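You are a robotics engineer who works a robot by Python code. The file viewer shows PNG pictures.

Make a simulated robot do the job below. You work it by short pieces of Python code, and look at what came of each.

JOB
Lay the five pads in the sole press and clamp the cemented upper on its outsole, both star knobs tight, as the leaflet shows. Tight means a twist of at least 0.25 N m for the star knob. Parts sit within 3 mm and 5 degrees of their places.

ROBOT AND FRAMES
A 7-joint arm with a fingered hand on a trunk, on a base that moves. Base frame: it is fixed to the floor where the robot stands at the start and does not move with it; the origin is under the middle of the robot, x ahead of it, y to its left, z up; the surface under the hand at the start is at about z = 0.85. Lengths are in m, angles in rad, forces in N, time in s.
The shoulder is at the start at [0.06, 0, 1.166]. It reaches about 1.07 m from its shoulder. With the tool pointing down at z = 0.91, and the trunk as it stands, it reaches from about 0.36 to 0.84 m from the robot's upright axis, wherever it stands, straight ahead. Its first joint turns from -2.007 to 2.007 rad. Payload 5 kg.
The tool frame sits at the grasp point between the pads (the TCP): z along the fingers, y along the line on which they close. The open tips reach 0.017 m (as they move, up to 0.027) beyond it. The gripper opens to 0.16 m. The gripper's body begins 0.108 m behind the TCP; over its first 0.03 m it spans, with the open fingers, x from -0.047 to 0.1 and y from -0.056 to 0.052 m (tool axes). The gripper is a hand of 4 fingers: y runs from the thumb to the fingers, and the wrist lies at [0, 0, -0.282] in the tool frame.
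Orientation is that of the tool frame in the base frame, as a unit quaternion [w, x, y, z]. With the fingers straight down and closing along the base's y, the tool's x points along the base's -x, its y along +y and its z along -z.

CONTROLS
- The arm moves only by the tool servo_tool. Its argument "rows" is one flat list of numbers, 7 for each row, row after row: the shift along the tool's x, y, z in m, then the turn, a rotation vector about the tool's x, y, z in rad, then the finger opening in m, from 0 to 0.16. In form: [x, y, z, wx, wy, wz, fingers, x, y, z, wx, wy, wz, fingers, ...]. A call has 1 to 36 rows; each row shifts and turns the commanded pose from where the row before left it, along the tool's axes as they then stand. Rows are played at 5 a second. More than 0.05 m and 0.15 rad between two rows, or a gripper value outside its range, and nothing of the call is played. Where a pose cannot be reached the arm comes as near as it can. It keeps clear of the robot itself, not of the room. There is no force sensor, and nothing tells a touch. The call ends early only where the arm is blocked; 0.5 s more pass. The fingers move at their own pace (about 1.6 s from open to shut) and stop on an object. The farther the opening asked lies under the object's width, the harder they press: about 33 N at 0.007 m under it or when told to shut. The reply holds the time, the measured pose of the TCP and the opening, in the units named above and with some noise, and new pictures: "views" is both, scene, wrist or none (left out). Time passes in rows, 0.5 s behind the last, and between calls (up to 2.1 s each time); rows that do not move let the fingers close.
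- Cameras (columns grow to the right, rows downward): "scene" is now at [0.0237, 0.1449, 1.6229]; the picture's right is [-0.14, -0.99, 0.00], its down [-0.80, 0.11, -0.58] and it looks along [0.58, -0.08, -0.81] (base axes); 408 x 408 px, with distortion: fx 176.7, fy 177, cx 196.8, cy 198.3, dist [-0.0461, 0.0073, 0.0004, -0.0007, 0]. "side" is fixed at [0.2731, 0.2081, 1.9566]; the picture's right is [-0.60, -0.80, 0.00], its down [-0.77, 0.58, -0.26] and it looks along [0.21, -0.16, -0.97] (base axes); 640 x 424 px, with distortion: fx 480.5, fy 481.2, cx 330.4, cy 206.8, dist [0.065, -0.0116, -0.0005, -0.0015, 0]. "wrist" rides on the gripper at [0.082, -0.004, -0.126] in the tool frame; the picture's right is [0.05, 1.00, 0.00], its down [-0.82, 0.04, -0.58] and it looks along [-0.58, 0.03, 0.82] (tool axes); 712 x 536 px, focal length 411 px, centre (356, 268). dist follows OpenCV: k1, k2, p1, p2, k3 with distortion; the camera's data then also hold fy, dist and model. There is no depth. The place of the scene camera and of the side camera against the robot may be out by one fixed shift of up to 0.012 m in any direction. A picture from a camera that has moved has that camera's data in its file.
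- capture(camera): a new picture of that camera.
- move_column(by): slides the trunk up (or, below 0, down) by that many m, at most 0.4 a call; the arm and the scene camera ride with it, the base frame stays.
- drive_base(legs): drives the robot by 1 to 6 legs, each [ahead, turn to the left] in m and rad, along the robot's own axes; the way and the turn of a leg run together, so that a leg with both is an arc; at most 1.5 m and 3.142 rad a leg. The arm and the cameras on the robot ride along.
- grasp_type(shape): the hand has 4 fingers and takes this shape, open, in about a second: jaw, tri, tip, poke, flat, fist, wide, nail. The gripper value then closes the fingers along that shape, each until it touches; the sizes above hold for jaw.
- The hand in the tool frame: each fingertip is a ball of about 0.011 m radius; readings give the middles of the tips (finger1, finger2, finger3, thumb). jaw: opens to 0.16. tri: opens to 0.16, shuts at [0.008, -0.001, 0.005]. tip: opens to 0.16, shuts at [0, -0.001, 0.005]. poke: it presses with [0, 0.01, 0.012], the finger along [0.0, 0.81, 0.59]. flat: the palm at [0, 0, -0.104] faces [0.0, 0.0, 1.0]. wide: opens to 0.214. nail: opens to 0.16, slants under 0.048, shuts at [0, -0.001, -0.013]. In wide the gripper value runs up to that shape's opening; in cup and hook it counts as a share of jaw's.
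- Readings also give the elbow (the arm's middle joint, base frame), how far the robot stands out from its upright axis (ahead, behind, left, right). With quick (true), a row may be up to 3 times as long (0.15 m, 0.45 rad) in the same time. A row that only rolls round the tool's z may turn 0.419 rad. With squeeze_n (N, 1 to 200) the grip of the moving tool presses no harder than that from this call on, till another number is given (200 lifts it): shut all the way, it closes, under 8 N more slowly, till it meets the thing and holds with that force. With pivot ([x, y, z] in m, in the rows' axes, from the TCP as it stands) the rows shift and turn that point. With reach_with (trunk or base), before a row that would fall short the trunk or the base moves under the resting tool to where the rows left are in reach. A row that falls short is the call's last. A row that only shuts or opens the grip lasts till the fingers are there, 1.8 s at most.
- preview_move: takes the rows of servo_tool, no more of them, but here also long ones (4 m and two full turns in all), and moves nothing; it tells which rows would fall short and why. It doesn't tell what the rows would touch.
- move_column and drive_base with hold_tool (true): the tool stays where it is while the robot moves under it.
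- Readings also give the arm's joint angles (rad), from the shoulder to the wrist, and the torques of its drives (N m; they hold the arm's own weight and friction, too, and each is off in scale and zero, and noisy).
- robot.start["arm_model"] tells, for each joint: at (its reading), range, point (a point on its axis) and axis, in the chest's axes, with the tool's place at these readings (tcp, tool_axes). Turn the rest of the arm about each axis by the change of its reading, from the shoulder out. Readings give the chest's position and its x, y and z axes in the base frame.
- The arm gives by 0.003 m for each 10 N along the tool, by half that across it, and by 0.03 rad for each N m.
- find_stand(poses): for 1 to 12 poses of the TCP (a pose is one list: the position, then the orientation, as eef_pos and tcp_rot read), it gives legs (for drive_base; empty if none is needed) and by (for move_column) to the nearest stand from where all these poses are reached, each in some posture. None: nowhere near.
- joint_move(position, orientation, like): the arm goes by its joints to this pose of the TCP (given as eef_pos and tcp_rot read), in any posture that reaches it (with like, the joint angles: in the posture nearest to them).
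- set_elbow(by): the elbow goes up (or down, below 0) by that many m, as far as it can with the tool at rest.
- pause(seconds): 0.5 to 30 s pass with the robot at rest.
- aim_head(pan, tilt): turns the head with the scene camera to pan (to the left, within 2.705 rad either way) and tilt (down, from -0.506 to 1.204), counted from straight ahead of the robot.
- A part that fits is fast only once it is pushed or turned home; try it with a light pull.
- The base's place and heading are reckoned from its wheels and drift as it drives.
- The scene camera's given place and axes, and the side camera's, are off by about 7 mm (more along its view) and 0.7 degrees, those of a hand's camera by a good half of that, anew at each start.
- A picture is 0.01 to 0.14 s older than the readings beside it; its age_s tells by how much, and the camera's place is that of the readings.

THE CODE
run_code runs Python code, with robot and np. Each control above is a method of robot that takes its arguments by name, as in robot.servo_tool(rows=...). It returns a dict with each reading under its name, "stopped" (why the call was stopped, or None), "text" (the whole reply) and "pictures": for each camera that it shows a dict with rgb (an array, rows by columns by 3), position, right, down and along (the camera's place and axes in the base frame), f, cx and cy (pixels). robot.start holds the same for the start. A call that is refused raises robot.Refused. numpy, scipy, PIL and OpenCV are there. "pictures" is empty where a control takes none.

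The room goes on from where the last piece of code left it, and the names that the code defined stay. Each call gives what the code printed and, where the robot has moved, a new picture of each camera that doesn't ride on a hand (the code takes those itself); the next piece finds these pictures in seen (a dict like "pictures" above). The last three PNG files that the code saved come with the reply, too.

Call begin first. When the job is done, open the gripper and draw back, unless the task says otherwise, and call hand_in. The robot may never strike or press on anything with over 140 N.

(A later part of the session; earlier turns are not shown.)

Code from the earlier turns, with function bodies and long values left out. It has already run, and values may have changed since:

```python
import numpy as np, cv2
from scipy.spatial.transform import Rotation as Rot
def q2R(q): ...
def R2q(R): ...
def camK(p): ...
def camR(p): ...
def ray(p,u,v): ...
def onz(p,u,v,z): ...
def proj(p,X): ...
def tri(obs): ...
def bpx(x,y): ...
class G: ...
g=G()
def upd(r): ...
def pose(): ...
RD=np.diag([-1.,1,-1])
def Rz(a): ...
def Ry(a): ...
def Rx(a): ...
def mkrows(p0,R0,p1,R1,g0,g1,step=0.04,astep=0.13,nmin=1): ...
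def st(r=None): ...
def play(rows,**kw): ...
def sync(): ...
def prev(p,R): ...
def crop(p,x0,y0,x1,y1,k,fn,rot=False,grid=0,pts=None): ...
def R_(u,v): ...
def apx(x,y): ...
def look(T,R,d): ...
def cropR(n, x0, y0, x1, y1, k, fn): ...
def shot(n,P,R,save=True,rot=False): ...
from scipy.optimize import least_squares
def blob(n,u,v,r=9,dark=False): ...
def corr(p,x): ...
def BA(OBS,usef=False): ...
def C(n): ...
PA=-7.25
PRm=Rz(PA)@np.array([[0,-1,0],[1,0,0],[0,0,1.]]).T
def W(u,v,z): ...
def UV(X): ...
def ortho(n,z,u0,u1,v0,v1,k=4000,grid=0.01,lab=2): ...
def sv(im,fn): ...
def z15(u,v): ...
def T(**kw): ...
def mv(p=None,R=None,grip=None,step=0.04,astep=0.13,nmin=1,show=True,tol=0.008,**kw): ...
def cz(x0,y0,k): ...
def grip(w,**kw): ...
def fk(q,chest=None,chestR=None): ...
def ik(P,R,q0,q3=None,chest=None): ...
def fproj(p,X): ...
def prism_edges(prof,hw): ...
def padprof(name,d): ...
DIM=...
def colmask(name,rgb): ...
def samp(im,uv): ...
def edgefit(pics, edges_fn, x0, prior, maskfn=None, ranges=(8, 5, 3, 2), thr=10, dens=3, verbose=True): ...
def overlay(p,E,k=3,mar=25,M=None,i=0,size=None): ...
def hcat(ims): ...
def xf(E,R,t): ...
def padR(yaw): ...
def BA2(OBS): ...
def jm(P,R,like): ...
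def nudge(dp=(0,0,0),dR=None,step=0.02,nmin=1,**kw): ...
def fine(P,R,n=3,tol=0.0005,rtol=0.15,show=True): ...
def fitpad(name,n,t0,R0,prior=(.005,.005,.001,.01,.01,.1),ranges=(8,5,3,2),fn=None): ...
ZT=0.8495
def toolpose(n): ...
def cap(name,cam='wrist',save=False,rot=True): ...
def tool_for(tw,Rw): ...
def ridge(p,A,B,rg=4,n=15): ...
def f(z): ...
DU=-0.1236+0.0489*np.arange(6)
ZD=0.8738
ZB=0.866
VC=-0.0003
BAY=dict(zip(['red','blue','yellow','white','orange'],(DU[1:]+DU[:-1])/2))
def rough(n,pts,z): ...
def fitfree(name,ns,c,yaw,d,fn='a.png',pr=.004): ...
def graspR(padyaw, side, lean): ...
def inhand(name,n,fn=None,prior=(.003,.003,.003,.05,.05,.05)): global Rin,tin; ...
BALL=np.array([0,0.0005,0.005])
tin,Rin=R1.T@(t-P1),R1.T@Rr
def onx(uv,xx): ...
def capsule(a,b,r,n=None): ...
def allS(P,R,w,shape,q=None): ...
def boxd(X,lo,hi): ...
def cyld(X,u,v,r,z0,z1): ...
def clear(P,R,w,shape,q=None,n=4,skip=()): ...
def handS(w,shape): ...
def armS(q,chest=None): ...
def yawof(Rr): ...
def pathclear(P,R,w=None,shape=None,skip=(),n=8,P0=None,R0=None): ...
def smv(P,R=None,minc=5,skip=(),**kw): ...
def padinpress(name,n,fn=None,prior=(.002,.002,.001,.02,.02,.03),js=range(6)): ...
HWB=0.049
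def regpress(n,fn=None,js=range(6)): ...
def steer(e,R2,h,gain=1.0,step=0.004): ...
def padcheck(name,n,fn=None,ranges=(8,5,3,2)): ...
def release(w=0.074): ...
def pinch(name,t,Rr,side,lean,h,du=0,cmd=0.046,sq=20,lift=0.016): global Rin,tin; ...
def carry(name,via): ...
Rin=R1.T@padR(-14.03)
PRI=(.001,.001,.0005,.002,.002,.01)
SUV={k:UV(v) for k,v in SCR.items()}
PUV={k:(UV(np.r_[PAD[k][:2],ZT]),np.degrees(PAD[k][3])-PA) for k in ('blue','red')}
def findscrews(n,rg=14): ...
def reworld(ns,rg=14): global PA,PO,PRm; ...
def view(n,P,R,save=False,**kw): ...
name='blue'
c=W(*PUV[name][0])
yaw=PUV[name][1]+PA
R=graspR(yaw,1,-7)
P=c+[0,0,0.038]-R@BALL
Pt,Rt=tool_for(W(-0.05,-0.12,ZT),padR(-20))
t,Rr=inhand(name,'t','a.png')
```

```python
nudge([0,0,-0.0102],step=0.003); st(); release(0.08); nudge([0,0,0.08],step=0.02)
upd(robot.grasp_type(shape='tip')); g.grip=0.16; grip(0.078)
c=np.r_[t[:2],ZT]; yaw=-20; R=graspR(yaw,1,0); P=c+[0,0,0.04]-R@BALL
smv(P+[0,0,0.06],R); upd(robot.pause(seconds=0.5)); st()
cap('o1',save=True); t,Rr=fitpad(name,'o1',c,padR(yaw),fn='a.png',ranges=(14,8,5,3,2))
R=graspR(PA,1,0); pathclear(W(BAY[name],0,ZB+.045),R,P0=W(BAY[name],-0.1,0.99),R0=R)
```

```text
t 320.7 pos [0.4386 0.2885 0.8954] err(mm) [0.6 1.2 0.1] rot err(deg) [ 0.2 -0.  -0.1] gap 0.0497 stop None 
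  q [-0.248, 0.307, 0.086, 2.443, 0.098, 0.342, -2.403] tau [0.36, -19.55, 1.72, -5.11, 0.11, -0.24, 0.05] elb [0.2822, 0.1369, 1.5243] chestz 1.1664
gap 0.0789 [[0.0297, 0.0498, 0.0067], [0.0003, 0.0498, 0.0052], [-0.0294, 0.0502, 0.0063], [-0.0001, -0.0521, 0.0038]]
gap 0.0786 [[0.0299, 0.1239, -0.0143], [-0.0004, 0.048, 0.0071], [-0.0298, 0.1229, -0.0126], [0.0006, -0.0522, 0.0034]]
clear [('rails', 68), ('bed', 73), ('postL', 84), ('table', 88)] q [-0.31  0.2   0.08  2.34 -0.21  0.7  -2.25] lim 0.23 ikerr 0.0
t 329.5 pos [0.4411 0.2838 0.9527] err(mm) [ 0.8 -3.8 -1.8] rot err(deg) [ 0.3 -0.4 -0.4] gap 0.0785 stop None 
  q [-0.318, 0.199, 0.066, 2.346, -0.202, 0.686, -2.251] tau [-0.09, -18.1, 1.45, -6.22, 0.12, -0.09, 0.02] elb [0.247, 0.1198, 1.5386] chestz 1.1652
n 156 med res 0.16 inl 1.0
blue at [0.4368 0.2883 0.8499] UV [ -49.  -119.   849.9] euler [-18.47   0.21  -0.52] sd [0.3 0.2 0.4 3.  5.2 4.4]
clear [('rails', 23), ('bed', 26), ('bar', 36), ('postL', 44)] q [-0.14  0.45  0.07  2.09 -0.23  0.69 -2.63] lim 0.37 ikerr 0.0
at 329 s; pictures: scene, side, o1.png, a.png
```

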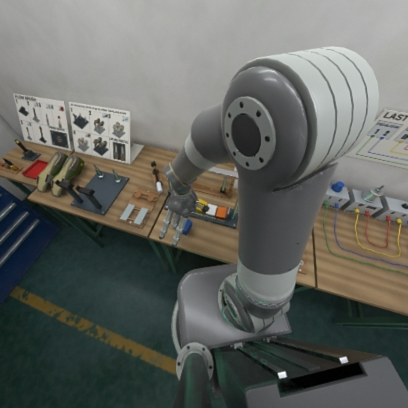

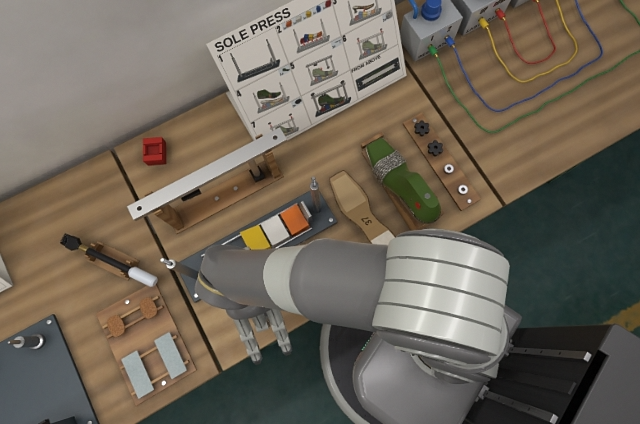

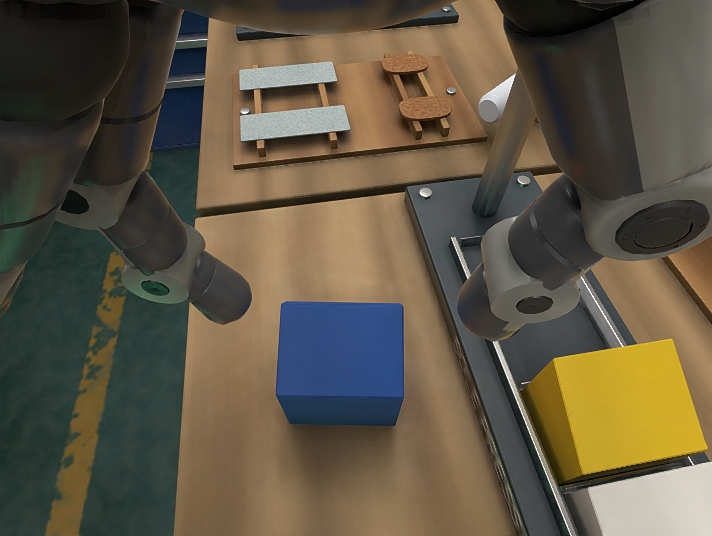

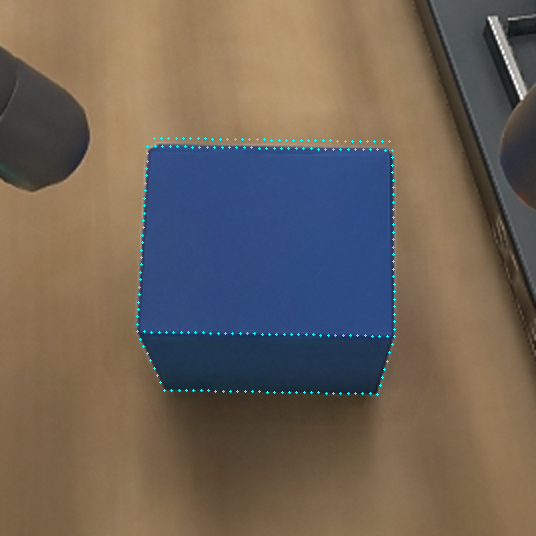

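```python
def pinch(name,t,Rr,side,lean,h,du=0,cmd=0.046,sq=20,lift=0.016,R=None,pre=0.064):
    global tin,Rin
    yaw=yawof(Rr); c=np.array([t[0],t[1],ZT]); R=graspR(yaw,side,lean) if R is None else R; P=c+padR(yaw)@[du,0,h]-R@BALL
    mv(np.r_[P[:2],max(g.cp[2],P[2]+.02)],R,step=0.02,show=False); mv(P+[0,0,0.012],step=0.012,show=False); upd(robot.pause(seconds=0.5))
    cap('o2'); t,Rr=fitpad(name,'o2',c,padR(yaw),prior=(.005,.005,.001,.002,.002,.1)); P1,R1=toolpose('o2')
    d=t+padR(yaw)@[du,0,h]-R@BALL-P1; print('to go',d*1e3); assert np.abs(d[:2]).max()<0.006
    d[2]=np.clip(d[2],-0.0135,-0.0105); nudge(d,step=0.005); st()
    cap('o2'); t,Rr=fitpad(name,'o2',t,Rr,prior=(.005,.005,.001,.002,.002,.1)); P1,R1=toolpose('o2'); tin,Rin=R1.T@(t-P1),R1.T@Rr; print(tin)
    assert abs(tin[1])<0.005
    grip(pre); grip(cmd,squeeze_n=sq)
    nudge([0,0,lift],step=0.005); cap('o4'); inhand(name,'o4',prior=(.003,.003,.002,.005,.005,.03))
    upd(robot.pause(seconds=2)); cap('o5'); inhand(name,'o5',prior=PRI); print(g.r['fingertips'])
pinch(name,t,Rr,1,0,0.041,du=-0.001)
nudge([0,0,0.08]); e,R2=carry(name,[W(-0.052,-0.05,0.99)])
assert np.abs(e[:2]).max()<0.005
steer(e,R2,0.012); st(); cap('o6'); e,R2=padinpress(name,'o6','a.png',prior=PRI)
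```

```text
n 202 med res 0.25 inl 1.0
blue at [0.4369 0.2885 0.8506] UV [ -49.3 -118.9  850.6] euler [-18.53   0.1   -0.21] sd [0.1 0.1 0.2 1.7 1.8 3.4]
to go [ -1.4158   0.7909 -10.3525]
t 332.8 pos [0.4359 0.2887 0.897 ] err(mm) [-0.3 -1.1 -0. ] rot err(deg) [ 0.2 -0.3 -0.3] gap 0.0785 stop None 
  q [-0.332, 0.339, 0.072, 2.365, -0.187, 0.503, -2.18] tau [0.11, -18.64, 1.76, -5.08, 0.09, -0.06, 0.08] elb [0.286, 0.1519, 1.5181] chestz 1.1652
n 265 med res 0.44 inl 0.87
blue at [0.4368 0.2882 0.8498] UV [ -48.9 -119.   849.8] euler [-18.64   0.12  -0.22] sd [0.1 0.1 0.2 1.6 1.8 3.2]
[0.0008 0.0004 0.048 ]
gap 0.062 [[0.0305, 0.1224, -0.013], [-0.0001, 0.0405, 0.0058], [-0.0296, 0.1218, -0.0132], [0.0001, -0.0435, 0.0041]]
gap 0.0523 [[0.03, 0.1119, -0.0046], [-0.0001, 0.0362, 0.0053], [-0.0302, 0.108, -0.0008], [-0.0003, -0.0389, 0.0038]]
n 265 med res 0.35 inl 0.95
blue at [0.4374 0.2908 0.864 ] UV [ -51.6 -118.7  864. ] euler [-18.22  -0.    -0.57] sd [0.1 0.1 0.2 2.  3.  3.4]
  in hand [ 0.8  0.7 47.8] moved [ 0.1  0.3 -0.1] [ 0.3  0.3 -0.4]
n 265 med res 0.35 inl 0.95
blue at [0.4374 0.2906 0.8636] UV [ -51.4 -118.7  863.6] euler [-18.27   0.02  -0.66] sd [0.1 0.1 0.1 1.5 1.7 2.9]
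  in hand [ 0.9  0.7 47.9] moved [ 0. -0.  0.] [0. 0. 0.]
[[0.0312, 0.0943, 0.004], [-0.0001, 0.0362, 0.0053], [-0.0295, 0.1016, 0.0017], [-0.0003, -0.0389, 0.0038]]
clear [('postL', 51), ('bar', 94), ('rails', 99), ('postR', 100)] q [-0.17  0.22  0.1   2.18 -0.24  0.85 -2.63] lim 0.37 ikerr 0.0
clear [('bar', 41), ('postL', 47), ('upL', 80), ('rails', 81)] q [-0.12  0.33  0.09  2.07 -0.24  0.85 -2.7 ] lim 0.3 ikerr 0.0
clear [('bar', 40), ('postL', 46), ('rails', 51), ('bed', 59)] q [-0.13  0.38  0.07  2.09 -0.22  0.77 -2.68] lim 0.33 ikerr 0.0
t 343.7 pos [0.5578 0.2737 0.9417] err(mm) [ 2.5 -0.1 -2.2] rot err(deg) [-0.1 -0.3 -0.5] gap 0.052 stop None 
  q [-0.134, 0.386, 0.07, 2.091, -0.227, 0.756, -2.655] tau [-0.23, -23.66, 1.64, -7.52, 0.03, 0.0, 0.05] elb [0.3192, 0.1279, 1.5066] chestz 1.1652
n 220 med res 0.29 inl 0.93
blue at [0.5572 0.2726 0.8948] UV [-49.4   2.5 894.8] euler [-7.83 -0.45 -0.15] sd [0.1 0.1 0.1 1.9 1.8 3. ]
  in hand [ 0.8  0.7 47.9] moved [-0.  0.  0.] [ 0.   0.  -0.2]
reg: cam shift uvz(mm) [-0.   0.2 -1. ] rot [-0.3 -0.1 -0.6] n [31, 21] res [-0.2, -0.2]
PAD vs bay (mm) [ 0.9  3.1 27.8] yaw,pitch,roll [-0.3  -0.1   0.48]
t 345.5 pos [0.5523 0.2753 0.9279] err(mm) [-0.1  0.1 -0.2] rot err(deg) [-0.1 -0.3 -0.5] gap 0.052 stop None 
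  q [-0.168, 0.412, 0.04, 2.105, -0.199, 0.709, -2.646] tau [-0.04, -24.13, 1.59, -7.16, 0.03, 0.0, 0.02] elb [0.3252, 0.1378, 1.5033] chestz 1.1651
n 210 med res 0.29 inl 0.93
blue at [0.5528 0.2756 0.8791] UV [-51.7  -2.3 879.1] euler [-7.88 -0.42 -0.18] sd [0.1 0.1 0.1 1.9 1.9 3.1]
  in hand [ 0.9  0.7 47.9] moved [ 0. -0. -0.] [ 0.   0.  -0.1]
reg: cam shift uvz(mm) [-0.   0.8 -1. ] rot [-0.3 -0.2 -0.2] n [33, 32] res [-0.2, -0.1]
PAD vs bay (mm) [-1.5 -1.2 12. ] yaw,pitch,roll [-0.31 -0.14  0.45]
at 346 s; pictures: scene, side, a.png
```

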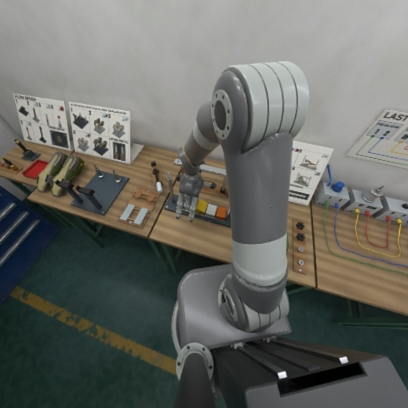

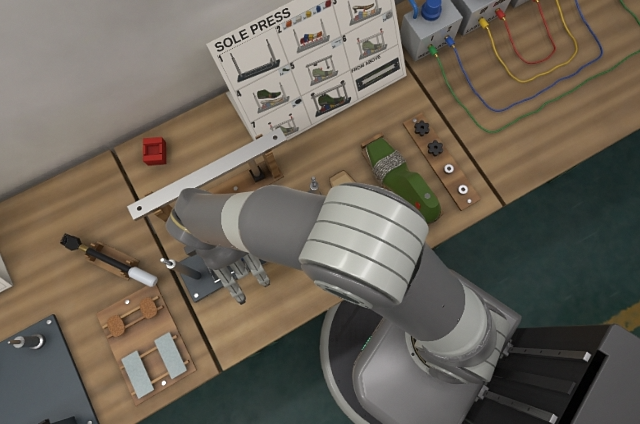

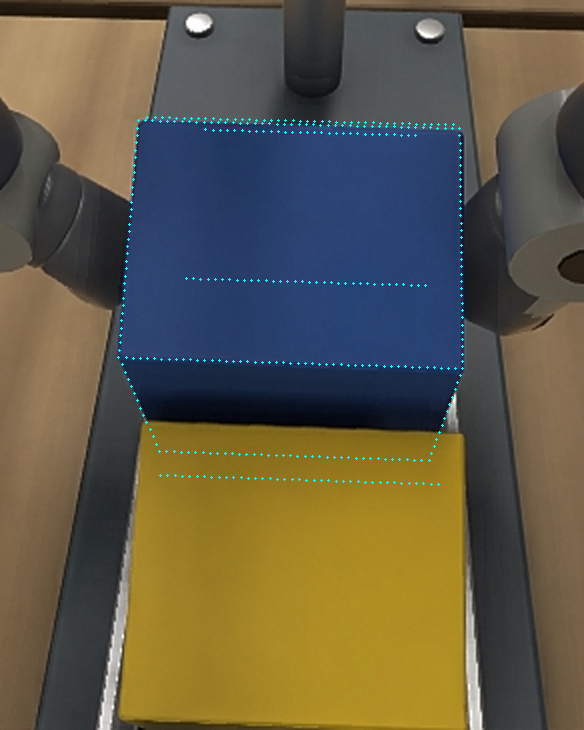

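```python
def regpress(n,fn=None,js=range(6),quiet=False):
    p=C(n); obs=[]
    for j in js:
        m=ridge(p,W(DU[j],-.024,ZD),W(DU[j],.024,ZD),rg=6)
        if m and len(m[0])>9: obs.append((W(DU[j],-.024,ZD),W(DU[j],.024,ZD))+m)
    im=cv2.GaussianBlur(p['rgb'].astype('f4'),(0,0),0.7); wood=im[...,0]-im[...,2]
    for sg in (-1,1):
        zz=ZB if sg*UV(p['position'])[1]<HWB else ZT
        A,B=W(-.18,VC+sg*.0487,zz),W(.178,VC+sg*.0487,zz); t=np.linspace(0,1,90); X=A+t[:,None]*(B-A); zc=(X-p['position'])@p['along']; t=t[zc>.05]; uv=fproj(p,X[zc>.05])
        if len(t)<5: continue
        d=uv[-1]-uv[0]; nn=np.array([-d[1],d[0]])/np.linalg.norm(d); Xm=X[zc>.05][len(t)//2]
        if (fproj(p,Xm+PRm[:,1]*sg*.002)-fproj(p,Xm))@nn<0: nn=-nn
        s=np.arange(-8,8.01,.25); I=samp(wood,uv[:,None]+s[None,:,None]*nn); Gd=I[:,8:]-I[:,:-8]; k=Gd.argmax(1); off=s[4:-4][k]
        ok=(I[:,0]<0)&(I[:,-1]>25)&(Gd.max(1)>20)&(uv[:,0]>9)&(uv[:,0]<702)&(uv[:,1]>9)&(uv[:,1]<526)
        if ok.sum()>4: ok&=abs(off-np.median(off[ok]))<1.5; obs.append((A,B,t[ok],(uv+off[:,None]*nn)[ok],nn))
    so=[(W(*SUV[k]),np.array([u,v]),k) for _,k,u,v in findscrews(n,8)]
    def cc(z):
        q=dict(p); q['position']=p['position']+z[:3]; q['right'],q['down'],q['along']=(Rot.from_rotvec(z[3:]).as_matrix()@camR(p)).T; return q
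    def res(z): return [((fproj(cc(z),A+t[:,None]*(B-A))-q)@nn) for A,B,t,q,nn in obs]+[fproj(cc(z),X)-uv for X,uv,k in so]
    sol=least_squares(lambda z:np.concatenate([r*(3/np.sqrt(len(r))) for r in res(z)]+[z/np.array([.0012,.0012,.0008]+[.0015]*3)]),np.zeros(6),x_scale=.001,loss='soft_l1',f_scale=1.5)
    if not quiet: print('reg: shift',(PRm.T@sol.x[:3]*1e3).round(1),'rot',(sol.x[3:]*1e3).round(1),'n',[len(o[2]) for o in obs],[s_[2] for s_ in so],'res',[float(np.sqrt(np.mean(r**2)).round(1)) for r in res(sol.x)])
    return cc(sol.x),sol.x
e,R2=padinpress(name,'o6',prior=PRI); padcheck('yellow','o6',ranges=(4,3,2))
steer(e,R2,0.009,gain=0.8); st(); cap('o6'); e,R2=padinpress(name,'o6',prior=PRI)
```

```text
n 210 med res 0.28 inl 0.93
blue at [0.5528 0.2756 0.8791] UV [-51.7  -2.3 879.1] euler [-7.88 -0.43 -0.21] sd [0.1 0.1 0.1 1.9 1.9 3.1]
  in hand [ 0.9  0.7 47.9] moved [ 0. -0. -0.] [0. 0. 0.]
reg: shift [ 0.8  0.6 -0.8] rot [ 0.4 -1.4 -1.2] n [32, 34] ['A', 'B', 'E'] res [0.7, 1.2, 0.2, 0.5, 0.9]
PAD vs bay (mm) [-0.8 -1.1 12.3] yaw,pitch,roll [-0.37 -0.12  0.53]
reg: shift [ 0.8  0.6 -0.8] rot [ 0.4 -1.4 -1.2] n [32, 34] ['A', 'B', 'E'] res [0.7, 1.2, 0.2, 0.5, 0.9]
n 137 med res 0.16 inl 0.96
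SEATED? yellow [-1.   0.2 -0.2] [-0.4  1.4 -0.2] sd [0.7 0.9 0.3] [1.7 1.1 0.6]
t 346.5 pos [0.5539 0.2749 0.9246] err(mm) [ 0.7  0.5 -0.1] rot err(deg) [-0.1 -0.3 -0.5] gap 0.052 stop None 
  q [-0.166, 0.419, 0.04, 2.103, -0.197, 0.702, -2.648] tau [-0.25, -24.16, 1.64, -6.97, 0.0, -0.02, 0.06] elb [0.3254, 0.137, 1.5041] chestz 1.1651
n 204 med res 0.32 inl 0.91
blue at [0.556  0.2746 0.8755] UV [-51.2   1.  875.5] euler [-7.73 -0.56 -0.22] sd [0.1 0.1 0.2 1.9 1.9 3.2]
  in hand [ 1.   0.7 47.6] moved [ 0.1 -0.  -0.3] [ 0.  -0.  -0.2]
reg: shift [ 0.8 -1.3  0.3] rot [ 0.8 -0.9 -0.8] n [40, 31] ['A', 'B', 'E'] res [0.6, 1.1, 0.3, 0.4, 1.0]
PAD vs bay (mm) [-0.3  0.2  9.9] yaw,pitch,roll [-0.2  -0.09  0.63]
at 347 s; pictures: scene, side
```

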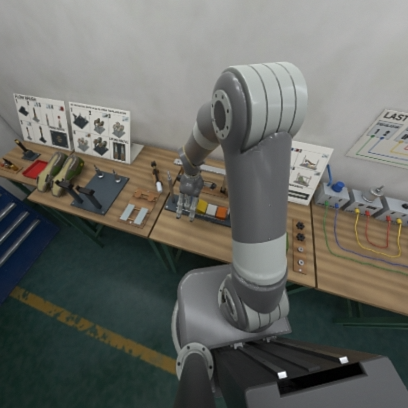

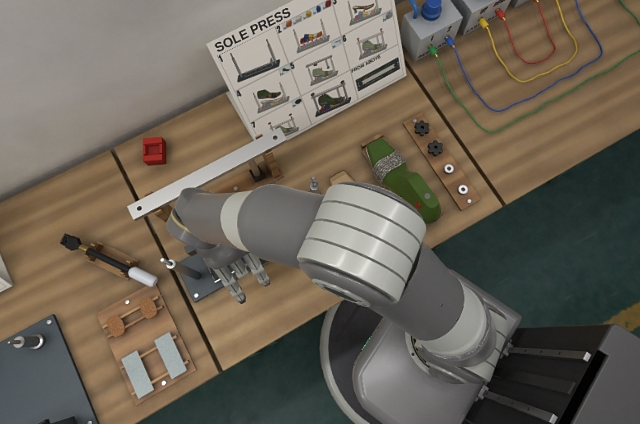

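```python
steer(e,R2,0.004,step=0.002,gain=0.5); st(); cap('o7'); e,R2=padinpress(name,'o7',prior=PRI)
assert np.abs(e[:2]).max()<0.0015
steer(e,R2,0.0,step=0.002,gain=0.5); st(); cap('o7'); e,R2=padinpress(name,'o7',prior=PRI)
assert e[2]<0.002
release(); nudge([0,0,0.05],step=0.015); upd(robot.pause(seconds=0.5))
cap('t'); padcheck(name,'t','a.png',ranges=(4,3,2))
```

```text
t 348.0 pos [0.5523 0.2756 0.9176] err(mm) [-0.7  1.3 -1.3] rot err(deg) [-0.1 -0.3 -0.5] gap 0.052 stop None 
  q [-0.164, 0.431, 0.042, 2.107, -0.194, 0.684, -2.642] tau [0.21, -23.89, 1.13, -6.99, -0.02, -0.01, 0.02] elb [0.3292, 0.1406, 1.5015] chestz 1.1651
n 197 med res 0.25 inl 0.92
blue at [0.5549 0.273  0.8695] UV [-49.4   0.2 869.5] euler [-7.84 -0.52 -0.31] sd [0.1 0.1 0.1 1.9 2.  3.2]
  in hand [ 1.1  0.7 47.7] moved [0.1 0.  0.1] [-0.   0.   0.3]
reg: shift [-0.3 -1.   0.2] rot [ 1.6 -0.7 -2.5] n [15, 39, 35] ['A', 'B', 'E'] res [0.4, 0.8, 1.2, 0.2, 0.4, 0.8]
PAD vs bay (mm) [ 0.3 -0.2  3.9] yaw,pitch,roll [-0.41 -0.14  0.58]
t 349.3 pos [0.5545 0.2739 0.9131] err(mm) [ 1.3 -0.5 -1.8] rot err(deg) [-0.2  0.2 -0.4] gap 0.052 stop None 
  q [-0.155, 0.447, 0.047, 2.098, -0.194, 0.686, -2.655] tau [-0.04, -24.27, 1.18, -6.85, -0.05, 0.03, 0.06] elb [0.3354, 0.1413, 1.4978] chestz 1.165
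n 194 med res 0.28 inl 0.85
blue at [0.555  0.2727 0.8655] UV [-49.2   0.2 865.5] euler [-7.43 -0.01 -0.38] sd [0.1 0.2 0.2 2.  2.  3. ]
  in hand [ 1.4  0.7 47.5] moved [ 0.4 -0.  -0.2] [-0. -0.  0.]
reg: shift [ 0.1 -0.7 -0.4] rot [ 1.2 -0.7 -1.7] n [15, 41, 32] ['A', 'B', 'E'] res [0.3, 0.8, 1.2, 0.2, 0.4, 0.6]
PAD vs bay (mm) [ 0.9  0.1 -0.7] yaw,pitch,roll [ 0.04 -0.31  0.1 ]
gap 0.0734 [[0.0302, 0.1241, -0.0155], [-0.0003, 0.0472, 0.0063], [-0.0299, 0.124, -0.0143], [0.0008, -0.0492, 0.0035]]
reg: shift [-0.2  0.2 -0.7] rot [ 0.2 -0.9 -0.9] n [14, 49, 45] ['A', 'B', 'E'] res [0.3, 0.8, 1.3, 0.1, 0.5, 0.6]
n 150 med res 0.27 inl 0.97
SEATED? blue [ 4.6 -0.2 -1.8] [-0.8 -5.2 -0.1] sd [0.7 1.3 0.5] [1.4 0.6 0.7]
at 354 s; pictures: scene, side, a.png
```

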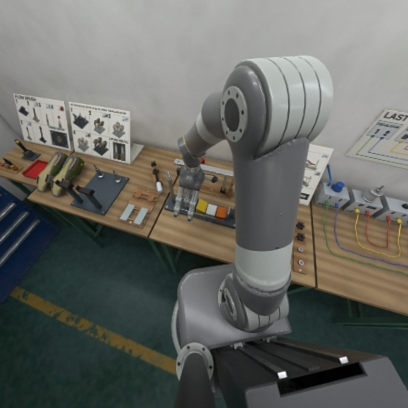

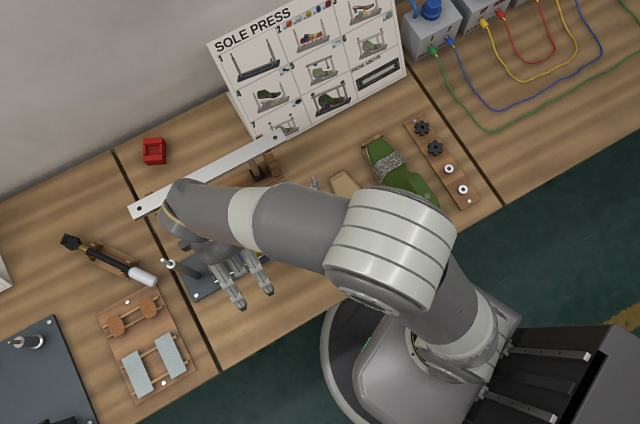

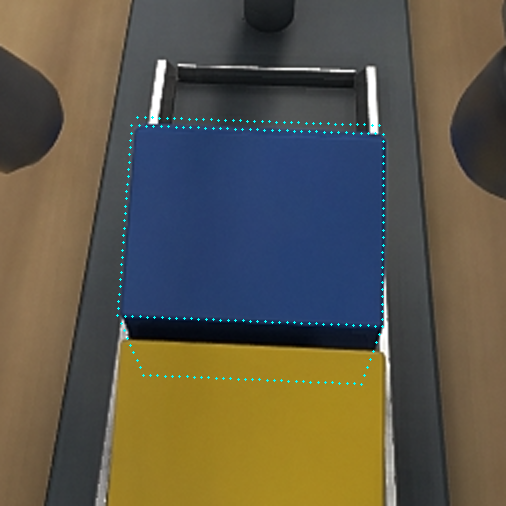

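```python
smv(W(-0.03,-0.02,1.0)); smv(W(-0.03,-0.02,1.17),graspR(PA-15,1,0))
upd(robot.grasp_type(shape='jaw')); g.grip=0.16; grip(0.064)
name='red'; DIM[name][:2]=[.0444,.0578]; c=W(*PUV[name][0]); yaw=PUV[name][1]+PA; print(c,yaw)
R=Rz(yaw)@Ry(-12)@RD; P=c+[0,0,0.023]-R@BALL
mv([0.62,0.27,1.18],Rz(0)@RD,show=False)
smv([0.80,0.30,1.12],R)
pathclear(P,R,P0=P+[-0.02,0,0.15],R0=R); prev(P,R)
smv(P+[-0.02,0,0.15],R); smv(P+[-0.005,0,0.06],R,step=0.02); upd(robot.pause(seconds=0.5)); st()
cap('o1',save=True); t,Rr=fitpad(name,'o1',c,padR(yaw),fn='a.png')
```

```text
clear [('bar', 38), ('postL', 46), ('rails', 74), ('postR', 76)] q [-0.13  0.22  0.06  2.14 -0.24  0.9  -2.75] lim 0.26 ikerr 0.0
clear [('bar', 65), ('postL', 73), ('postR', 76), ('rails', 109)] q [-0.13  0.02  0.06  1.9  -0.42  1.44 -2.66] lim 0.34 ikerr 0.0
gap 0.0632 [[0.0302, 0.0413, 0.0061], [0.0001, 0.0424, 0.0059], [-0.0296, 0.0424, 0.0059], [-0.0006, -0.0443, 0.003]]
[0.8818 0.2919 0.8495] -31.96985034827783
clear [('postL', 82), ('upL', 91), ('wall', 94), ('bar', 96)] q [-0.15  0.66 -0.03  1.15 -0.59  1.45 -0.95] lim 0.97 ikerr 0.0
clear [('table', 5), ('wall', 13), ('upL', 20), ('bar', 29)] q [-0.16  1.12 -0.18  0.95 -0.31  1.13 -0.92] lim 0.91 ikerr 0.0
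every row is in reach
fingertips at the last pose, as now bent (base frame): [[0.881, 0.341, 0.866], [0.906, 0.325, 0.871], [0.931, 0.31, 0.878], [0.859, 0.252, 0.874]]
clear [('wall', 33), ('upL', 91), ('bar', 92), ('leaflet', 137)] q [-0.18  0.89 -0.18  0.99 -0.41  1.36 -1.01] lim 0.95 ikerr 0.0
clear [('wall', 18), ('upL', 27), ('bar', 36), ('table', 65)] q [-0.16  1.02 -0.16  0.97 -0.37  1.21 -0.94] lim 0.94 ikerr 0.0
t 366.7 pos [0.8759 0.2908 0.937 ] err(mm) [ 0.2 -1.3 -0.4] rot err(deg) [ 0.1 -0.1 -0.1] gap 0.0641 stop None 
  q [-0.145, 1.018, -0.145, 0.979, -0.386, 1.204, -0.93] tau [-0.24, -37.91, -0.7, -9.78, -0.26, -0.47, 0.05] elb [0.4697, 0.1995, 1.335] chestz 1.1665
n 186 med res 0.1 inl 0.99
red at [0.8818 0.2928 0.8516] UV [-112.1  321.5  851.6] euler [-32.12  -0.24  -0.23] sd [0.2 0.2 0.3 6.1 4.4 3.3]
at 367 s; pictures: scene, side, o1.png, a.png
```

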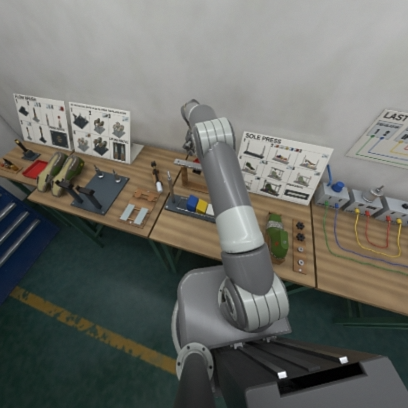

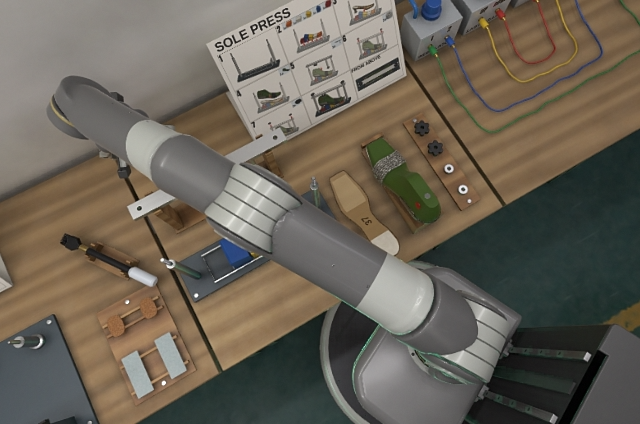

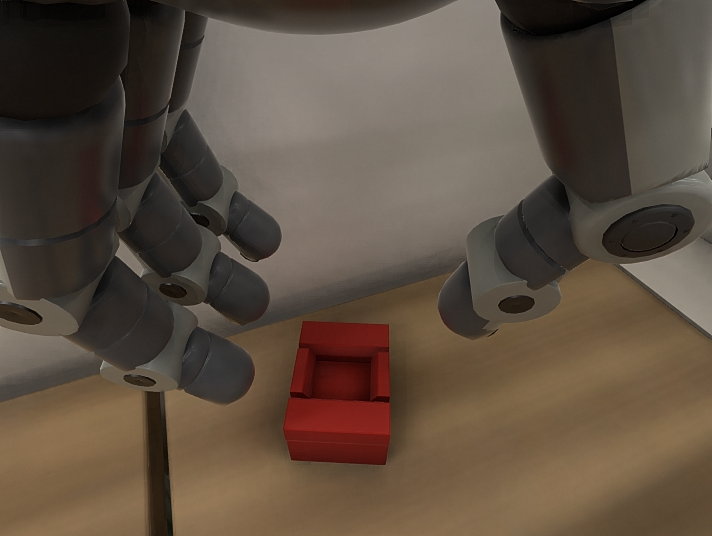

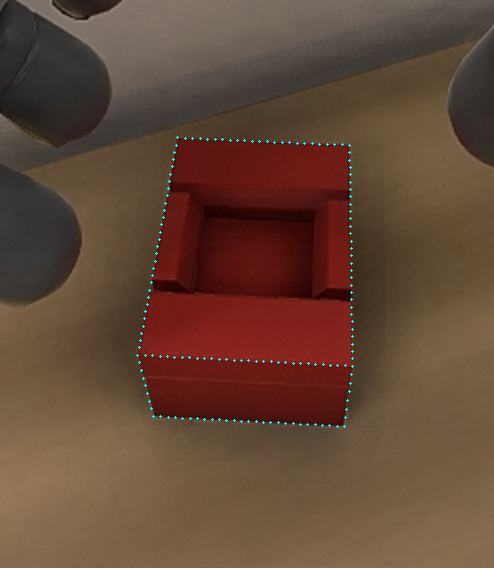

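```python
R=Rz(yawof(Rr))@Ry(-10)@RD
pinch(name,t,Rr,0,0,0.0232,R=R,cmd=0.033,pre=0.052,sq=22); cap('t',save=True)
```

```text
n 225 med res 0.17 inl 0.99
red at [0.8804 0.2943 0.8512] UV [-113.4  319.9  851.2] euler [-32.02  -0.19  -0.12] sd [0.1 0.1 0.2 1.8 1.6 2.4]
to go [-0.2908  2.353  -9.69  ]
t 370.0 pos [0.8816 0.2947 0.8799] err(mm) [ 1.1 -0.5  0.8] rot err(deg) [ 0.  -0.4  0.1] gap 0.0641 stop None 
  q [-0.122, 1.129, -0.12, 0.909, -0.361, 1.175, -0.929] tau [-0.11, -37.49, -0.14, -9.99, -0.11, -0.41, 0.1] elb [0.4921, 0.1954, 1.2961] chestz 1.1665
n 234 med res 0.12 inl 0.99
red at [0.8826 0.2943 0.8511] UV [-113.7  322.1  851.1] euler [-31.99  -0.3   -0.21] sd [0.1 0.1 0.1 1.8 1.6 2.3]
[ 0.0047 -0.0004  0.0277]
gap 0.0517 [[0.0297, 0.0358, 0.0059], [-0.0005, 0.0361, 0.0059], [-0.0299, 0.036, 0.0069], [0.0, -0.0368, 0.0031]]
gap 0.0398 [[0.0301, 0.0302, 0.0057], [0.0006, 0.0299, 0.0061], [-0.0303, 0.03, 0.0056], [0.0003, -0.0311, 0.0041]]
n 227 med res 0.17 inl 0.92
red at [0.8819 0.2941 0.867 ] UV [-113.4  321.5  867. ] euler [-32.23  -0.52  -0.58] sd [0.1 0.1 0.1 3.5 2.5 2.6]
  in hand [ 4.7  0.5 26.7] moved [ 0.   0.9 -1. ] [ 0.3 -0.4  0.1]
n 227 med res 0.16 inl 0.91
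red at [0.8821 0.294  0.8667] UV [-113.4  321.7  866.7] euler [-32.26  -0.51  -0.65] sd [0.1 0.1 0.1 1.8 1.6 2.3]
  in hand [ 4.7  0.5 26.7] moved [-0. -0.  0.] [ 0. -0.  0.]
[[0.0301, 0.0302, 0.0057], [0.0006, 0.0299, 0.0061], [-0.0303, 0.03, 0.0056], [0.0003, -0.0311, 0.0041]]
at 375 s; pictures: scene, side, t.png
```

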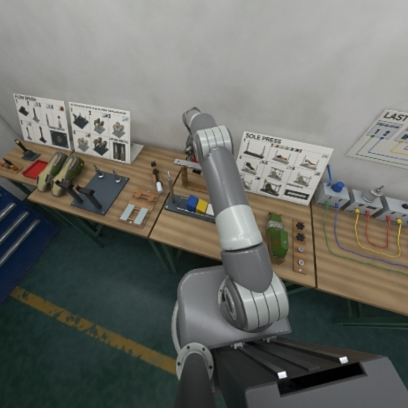

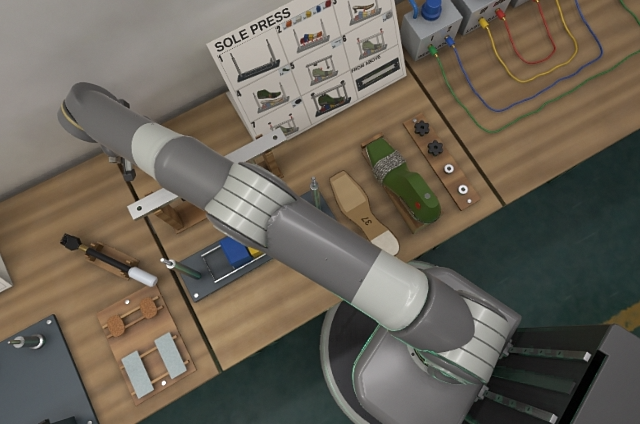

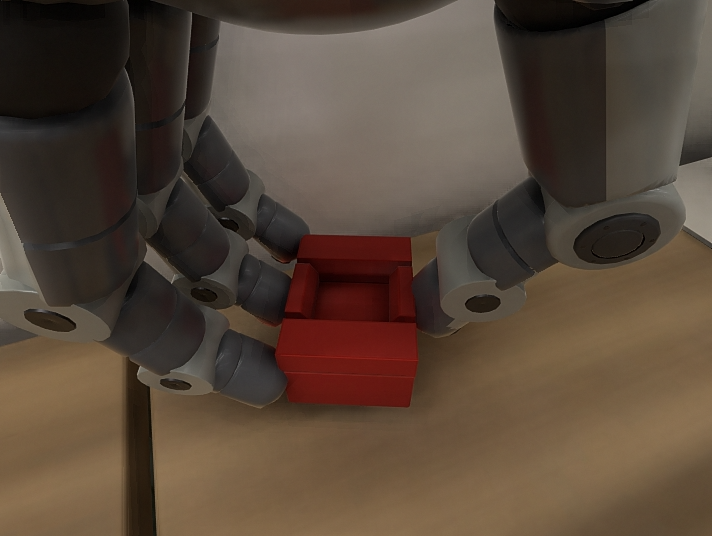

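```python
smv(g.cp+[-0.015,0,0.06],step=0.02); smv(g.cp+[-0.02,0,0.14],step=0.03); smv([0.74,0.27,1.17],step=0.03); smv([0.62,0.25,1.19],step=0.03)
cap('t'); inhand(name,'t')
r=upd(robot.drive_base(legs=[[-0.10,0],[0,-0.31]])); sync(); print(r['robot x, y, heading'],r['stopped']); st()
view('g1',[0.50,0.30,1.19],Rz(-7)@Ry(12)@RD,step=0.03,astep=0.1)
view('g2',[0.48,0.14,1.19],Rz(-7)@Ry(12)@RD,step=0.03)
view('g3',[0.50,0.25,1.19],Rz(-97)@Ry(22)@RD,step=0.03,astep=0.1,save=True); st()
reworld(['g1','g2','g3'])
```

```text
clear [('wall', 20), ('upL', 23), ('table', 24), ('bar', 32)] q [-0.14  0.99 -0.12  0.98 -0.4   1.26 -0.96] lim 0.94 ikerr 0.0
clear [('wall', 34), ('upL', 38), ('bar', 45), ('table', 84)] q [-0.15  0.82 -0.13  0.92 -0.5   1.54 -1.08] lim 0.89 ikerr 0.0
clear [('wall', 54), ('upL', 101), ('bar', 108), ('leaflet', 119)] q [-0.22  0.46 -0.15  1.34 -0.51  1.48 -1.02] lim 0.77 ikerr 0.0
clear [('postL', 108), ('leaflet', 129), ('upL', 129), ('bar', 130)] q [-0.36  0.14 -0.2   1.73 -0.53  1.41 -0.89] lim 0.46 ikerr 0.0
n 229 med res 0.1 inl 0.94
red at [0.6206 0.2487 1.16  ] UV [ -34.    68.5 1160. ] euler [-32.05  -0.9   -1.14] sd [0.1 0.2 0.1 5.4 3.6 3. ]
  in hand [ 4.6  0.1 26.7] moved [-0.2 -0.5 -0. ] [ 0.2 -0.4 -0.1]
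[0.0004, -0.0003, 0.002] None
t 383.1 pos [0.5634 0.0499 1.1875] err(mm) [0. 0. 0.] rot err(deg) [0. 0. 0.] gap 0.0393 stop None 
  q [-0.342, 0.134, -0.178, 1.738, -0.534, 1.395, -0.885] tau [-0.28, -20.74, 0.61, -10.65, -0.39, -0.4, 0.08] elb [0.1457, 0.025, 1.5453] chestz 1.1651
t 392.2 pos [0.4989 0.25   1.1909] err(mm) [-1.1  0.   0.9] rot err(deg) [ 0.  -0.1  0. ] gap 0.0399 stop None 
  q [-0.375, 0.066, -0.052, 1.852, 0.042, 1.271, -0.07] tau [-0.09, -19.19, 1.12, -10.71, 0.71, -0.09, 0.0] elb [0.1252, 0.0216, 1.5484] chestz 1.1651
[('g1', 'C', [-0.1, 0.1]), ('g1', 'D', [0.0, 0.2]), ('g1', 'E', [0.0, -1.2]), ('g1', 'F', [0.1, -0.2]), ('g2', 'A', [-0.1, -0.0]), ('g2', 'D', [0.5, -0.1]), ('g3', 'A', [-0.0, 0.1]), ('g3', 'B', [0.1, 0.2]), ('g3', 'C', [0.0, 0.0]), ('g3', 'D', [-0.0, -0.3])]
shift [-1.0326  0.1041] deg 0.1658647867193427
[0.5472 0.2241 0.    ] -7.406005587937125
at 392 s; pictures: scene, side, g3.png
```

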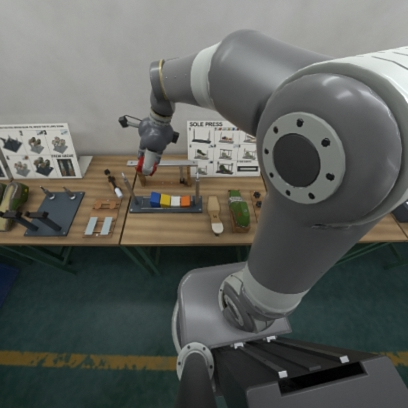

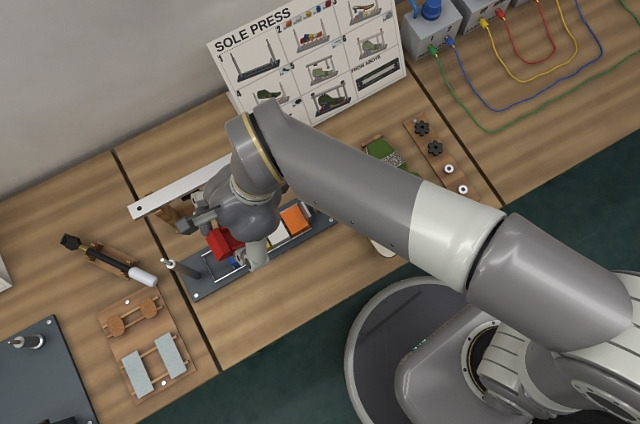

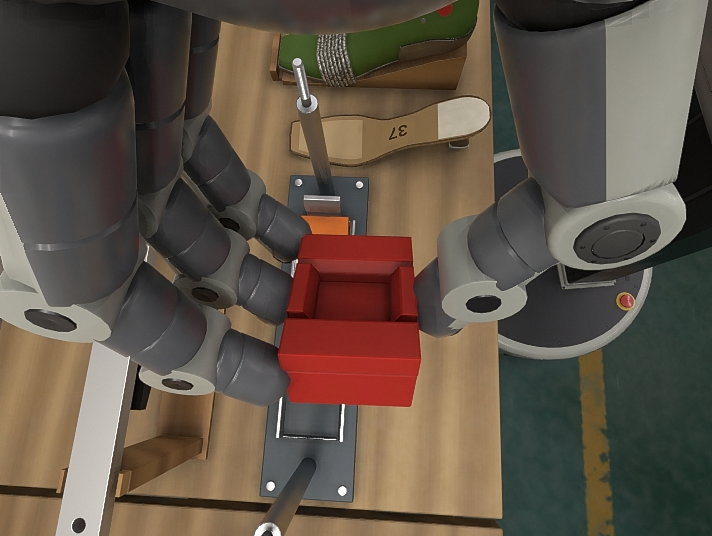

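```python
cap('t'); inhand(name,'t')
Pt,Rt=tool_for(W(-0.05,-0.118,ZT),padR(-18))
mv([Pt[0],Pt[1],1.17],Rt,step=0.03,astep=0.1,show=False)
smv(Pt+[0,0,0.06],step=0.03); smv(Pt+[0,0,0.012],step=0.012); upd(robot.pause(seconds=0.5)); st(); cap('t'); t,Rr=inhand(name,'t')
nudge([0,0,np.clip(ZT-t[2],-0.0135,-0.0105)],step=0.003); st()
play([[0,0,0,0,0,0,a] for a in np.linspace(0.036,0.052,8)]); grip(0.066); nudge([0,0,0.09],step=0.02)
smv([0.43,0.26,1.16],Rz(10)@RD)
upd(robot.grasp_type(shape='tip')); g.grip=0.16; grip(0.078)
c=np.r_[t[:2],ZT]; yaw=-18; R=graspR(yaw,1,-12); P=c+[0,0,0.024]-R@BALL
Ph=np.array([0.43,0.27,1.17]); q,e_=ik(Ph,R,[-0.1,0.1,0.5,1.9,-0.5,1.3,-2.5],0.5); print(q,e_)
jm(Ph,R,q)
smv(P+[0,0,0.06],R); upd(robot.pause(seconds=0.5)); st()
cap('o1'); t,Rr=fitpad(name,'o1',c,padR(yaw),fn='a.png',ranges=(14,8,5,3,2))
R=graspR(PA,1,-12); pathclear(W(BAY[name],0,ZB+.028),R,P0=W(BAY[name],-0.0,0.99),R0=R)
```

```text
n 229 med res 0.16 inl 0.94
red at [0.5004 0.2643 1.1694] UV [ -33.8  -51.6 1169.4] euler [-95.37  -3.29  32.28] sd [0.2 0.1 0.2 2.1 6.3 2.7]
  in hand [ 4.9 -0.2 26.2] moved [ 0.4 -0.2 -0.5] [-0.2  1.5 -0.4]
clear [('rails', 65), ('bed', 65), ('table', 65), ('postL', 75)] q [-0.59  0.39  0.17  2.13 -0.59  0.66 -0.32] lim 0.44 ikerr 0.0
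clear [('table', 17), ('bed', 28), ('rails', 36), ('postL', 75)] q [-0.66  0.49  0.09  2.14 -0.59  0.53 -0.24] lim 0.43 ikerr 0.0
t 399.7 pos [0.4361 0.2887 0.8904] err(mm) [-0.6 -0.1  2.2] rot err(deg) [ 0.2 -0.2 -0.4] gap 0.0399 stop None 
  q [-0.702, 0.485, 0.049, 2.142, -0.553, 0.52, -0.253] tau [-0.01, -24.64, 1.47, -6.3, -0.17, -0.28, 0.03] elb [0.2214, 0.1429, 1.4899] chestz 1.1649
n 219 med res 0.17 inl 0.89
red at [0.4366 0.2887 0.8629] UV [ -49.8 -118.   862.9] euler [-18.22  -1.4    0.06] sd [0.1 0.2 0.1 6.6 2.8 3. ]
  in hand [ 4.7 -0.  26.4] moved [-0.2  0.1  0.2] [-0.3 -1.  -0. ]
t 400.9 pos [0.4361 0.2887 0.8779] err(mm) [-0.6 -0.1  3.1] rot err(deg) [ 0.2 -0.2 -0.2] gap 0.0399 stop None 
  q [-0.712, 0.515, 0.037, 2.138, -0.56, 0.489, -0.229] tau [0.54, -22.65, 1.2, -5.9, -0.15, -0.34, 0.03] elb [0.2283, 0.149, 1.4823] chestz 1.165
gap 0.0651 [[0.0295, 0.0436, 0.0057], [0.0, 0.0428, 0.0062], [-0.0292, 0.0427, 0.0062], [-0.001, -0.0455, 0.0033]]
clear [('postL', 67), ('rails', 88), ('bed', 91), ('table', 93)] q [-0.5   0.08  0.11  1.86 -0.42  1.42 -1.53] lim 0.4 ikerr 0.0
gap 0.0784 [[0.0304, 0.1236, -0.0129], [-0.0001, 0.048, 0.007], [-0.03, 0.1241, -0.0138], [0.0001, -0.0531, 0.0041]]
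[-0.0341 -0.0244  0.5     1.9669 -0.1658  1.2273 -2.7048] 4.5999317888065865e-14
t 412.2 pos [0.4296 0.2704 1.1695] err(mm) [-0.4  0.4 -0.5] rot err(deg) [ 0.1  0.  -0.1] gap 0.0784 stop None 
  q [-0.34, -0.021, 0.201, 1.97, -0.173, 1.223, -2.693] tau [0.11, -16.18, 0.86, -10.1, 0.41, -0.23, 0.08] elb [0.0857, 0.0174, 1.5543] chestz 1.1649
clear [('rails', 54), ('bed', 57), ('table', 72), ('postL', 108)] q [-0.39  0.36  0.2   2.18  0.01  0.52 -2.51] lim 0.38 ikerr 0.0
t 415.0 pos [0.4389 0.2875 0.937 ] err(mm) [ 2.1 -0.  -1.4] rot err(deg) [ 0.1  0.3 -0.1] gap 0.0784 stop None 
  q [-0.363, 0.365, 0.229, 2.182, -0.009, 0.518, -2.491] tau [0.0, -21.81, 2.49, -6.83, 0.16, -0.19, 0.08] elb [0.2181, 0.0706, 1.5163] chestz 1.1649
n 149 med res 0.11 inl 0.99
red at [0.4358 0.2896 0.8504] UV [ -50.5 -119.   850.4] euler [-18.15   0.32  -0.51] sd [0.2 0.2 0.3 4.4 7.2 4.4]
clear [('bed', 10), ('rails', 11), ('postL', 23), ('table', 28)] q [-0.31  0.69  0.23  1.76 -0.13  0.68 -2.74] lim 0.26 ikerr 0.0
at 415 s; pictures: scene, side, a.png
```

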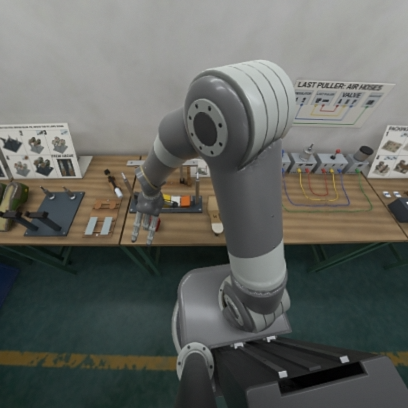

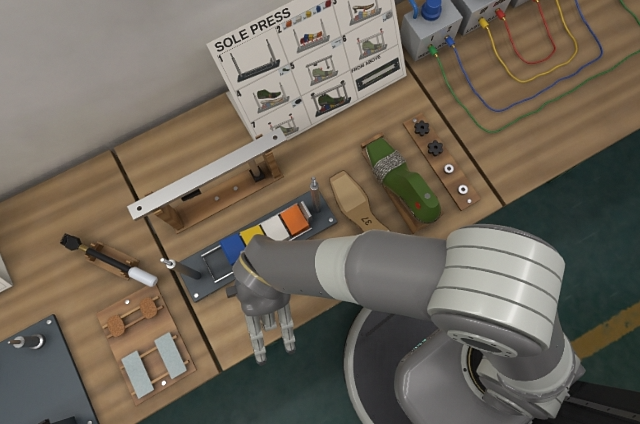

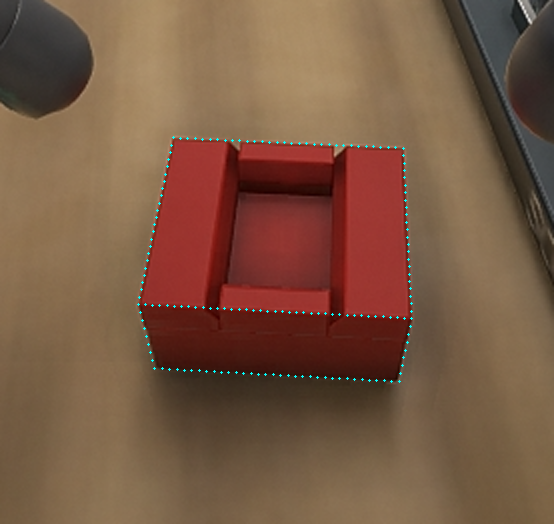

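```python
pinch(name,t,Rr,1,-12,0.0235)
nudge([0,0,0.09]); Pt,Rt=tool_for(W(BAY[name],VC,ZB),padR(PA))
smv(W(-0.07,-0.08,0.99),Rt,step=0.02); smv(W(-0.095,-0.0,0.99),Rt,step=0.02); smv(Pt+[0,0,0.07]+PRm[:,0]*-0.001,Rt,step=0.015); upd(robot.pause(seconds=0.5)); st()
cap('o6',save=True); e,R2=padinpress(name,'o6',prior=PRI)
```

```text
n 217 med res 0.2 inl 1.0
red at [0.4357 0.2878 0.8508] UV [ -48.7 -118.8  850.8] euler [-18.29   0.07  -0.18] sd [0.1 0.1 0.2 1.6 1.9 3. ]
to go [ -0.6814   0.2889 -10.1625]
t 418.2 pos [0.4372 0.2893 0.8816] err(mm) [2.  0.6 2.2] rot err(deg) [-0.1  0.3 -0.1] gap 0.0784 stop None 
  q [-0.372, 0.496, 0.225, 2.19, 0.005, 0.356, -2.438] tau [-0.2, -23.82, 2.91, -5.48, 0.22, -0.29, 0.1] elb [0.2592, 0.0887, 1.4872] chestz 1.1649
n 225 med res 0.18 inl 0.96
red at [0.437  0.2884 0.8508] UV [ -49.5 -117.6  850.8] euler [-18.13   0.13  -0.35] sd [0.1 0.1 0.1 1.6 1.9 2.8]
[0.0053 0.0011 0.0286]
gap 0.0649 [[0.0304, 0.1209, -0.0115], [-0.0001, 0.0437, 0.0062], [-0.0299, 0.1252, -0.0154], [0.0003, -0.0451, 0.0039]]
gap 0.0514 [[0.0306, 0.1077, -0.0014], [0.0002, 0.0361, 0.0054], [-0.0299, 0.1127, -0.0049], [-0.0005, -0.0386, 0.0046]]
n 232 med res 0.12 inl 0.92
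red at [0.4383 0.2894 0.8668] UV [ -50.6 -116.5  866.8] euler [-18.25   0.16  -0.53] sd [0.1 0.1 0.1 2.2 3.7 3.3]
  in hand [ 5.5  0.5 28.5] moved [ 0.2 -0.7 -0.1] [ 0.1  0.3 -0. ]
n 232 med res 0.13 inl 0.92
red at [0.4382 0.2894 0.8664] UV [ -50.7 -116.6  866.4] euler [-18.28   0.2   -0.58] sd [0.1 0.1 0.1 1.5 1.9 2.6]
  in hand [ 5.6  0.4 28.5] moved [ 0. -0. -0.] [0. 0. 0.]
[[0.0295, 0.1062, -0.0012], [0.0002, 0.0361, 0.0054], [-0.0301, 0.094, 0.0038], [-0.0005, -0.0386, 0.0046]]
clear [('postL', 68), ('rails', 99), ('postR', 104), ('bed', 106)] q [-0.34  0.36  0.22  2.   -0.04  0.77 -2.79] lim 0.22 ikerr 0.0
clear [('postL', 33), ('bar', 45), ('upL', 56), ('rails', 97)] q [-0.27  0.53  0.27  1.73 -0.17  0.89 -2.79] lim 0.21 ikerr 0.0
clear [('postL', 24), ('bar', 40), ('upL', 49), ('rails', 72)] q [-0.31  0.57  0.22  1.74 -0.12  0.84 -2.81] lim 0.2 ikerr 0.0
t 429.4 pos [0.5599 0.3216 0.9643] err(mm) [-0.4 -1.1 -0.7] rot err(deg) [0.2 0.1 0.2] gap 0.0512 stop None 
  q [-0.311, 0.569, 0.222, 1.742, -0.122, 0.84, -2.812] tau [-0.32, -28.84, 3.32, -8.65, 0.32, -0.14, 0.09] elb [0.2846, 0.0865, 1.4707] chestz 1.165
n 235 med res 0.17 inl 0.89
red at [0.5612 0.3216 0.9372] UV [-98.5   1.3 937.2] euler [-7.27  0.01  0.12] sd [0.1 0.1 0.1 1.5 1.9 2.8]
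  in hand [ 5.5  0.5 28.5] moved [-0.1  0.1  0.1] [-0.  0. -0.]
reg: shift [-0.  -0.1 -2.8] rot [-0.3  0.  -0. ] n [17, 18] [] res [0.3, 0.3]
PAD vs bay (mm) [ 0.7  1.5 68.3] yaw,pitch,roll [ 0.13  0.1  -0.03]
at 429 s; pictures: scene, side, o6.png
```

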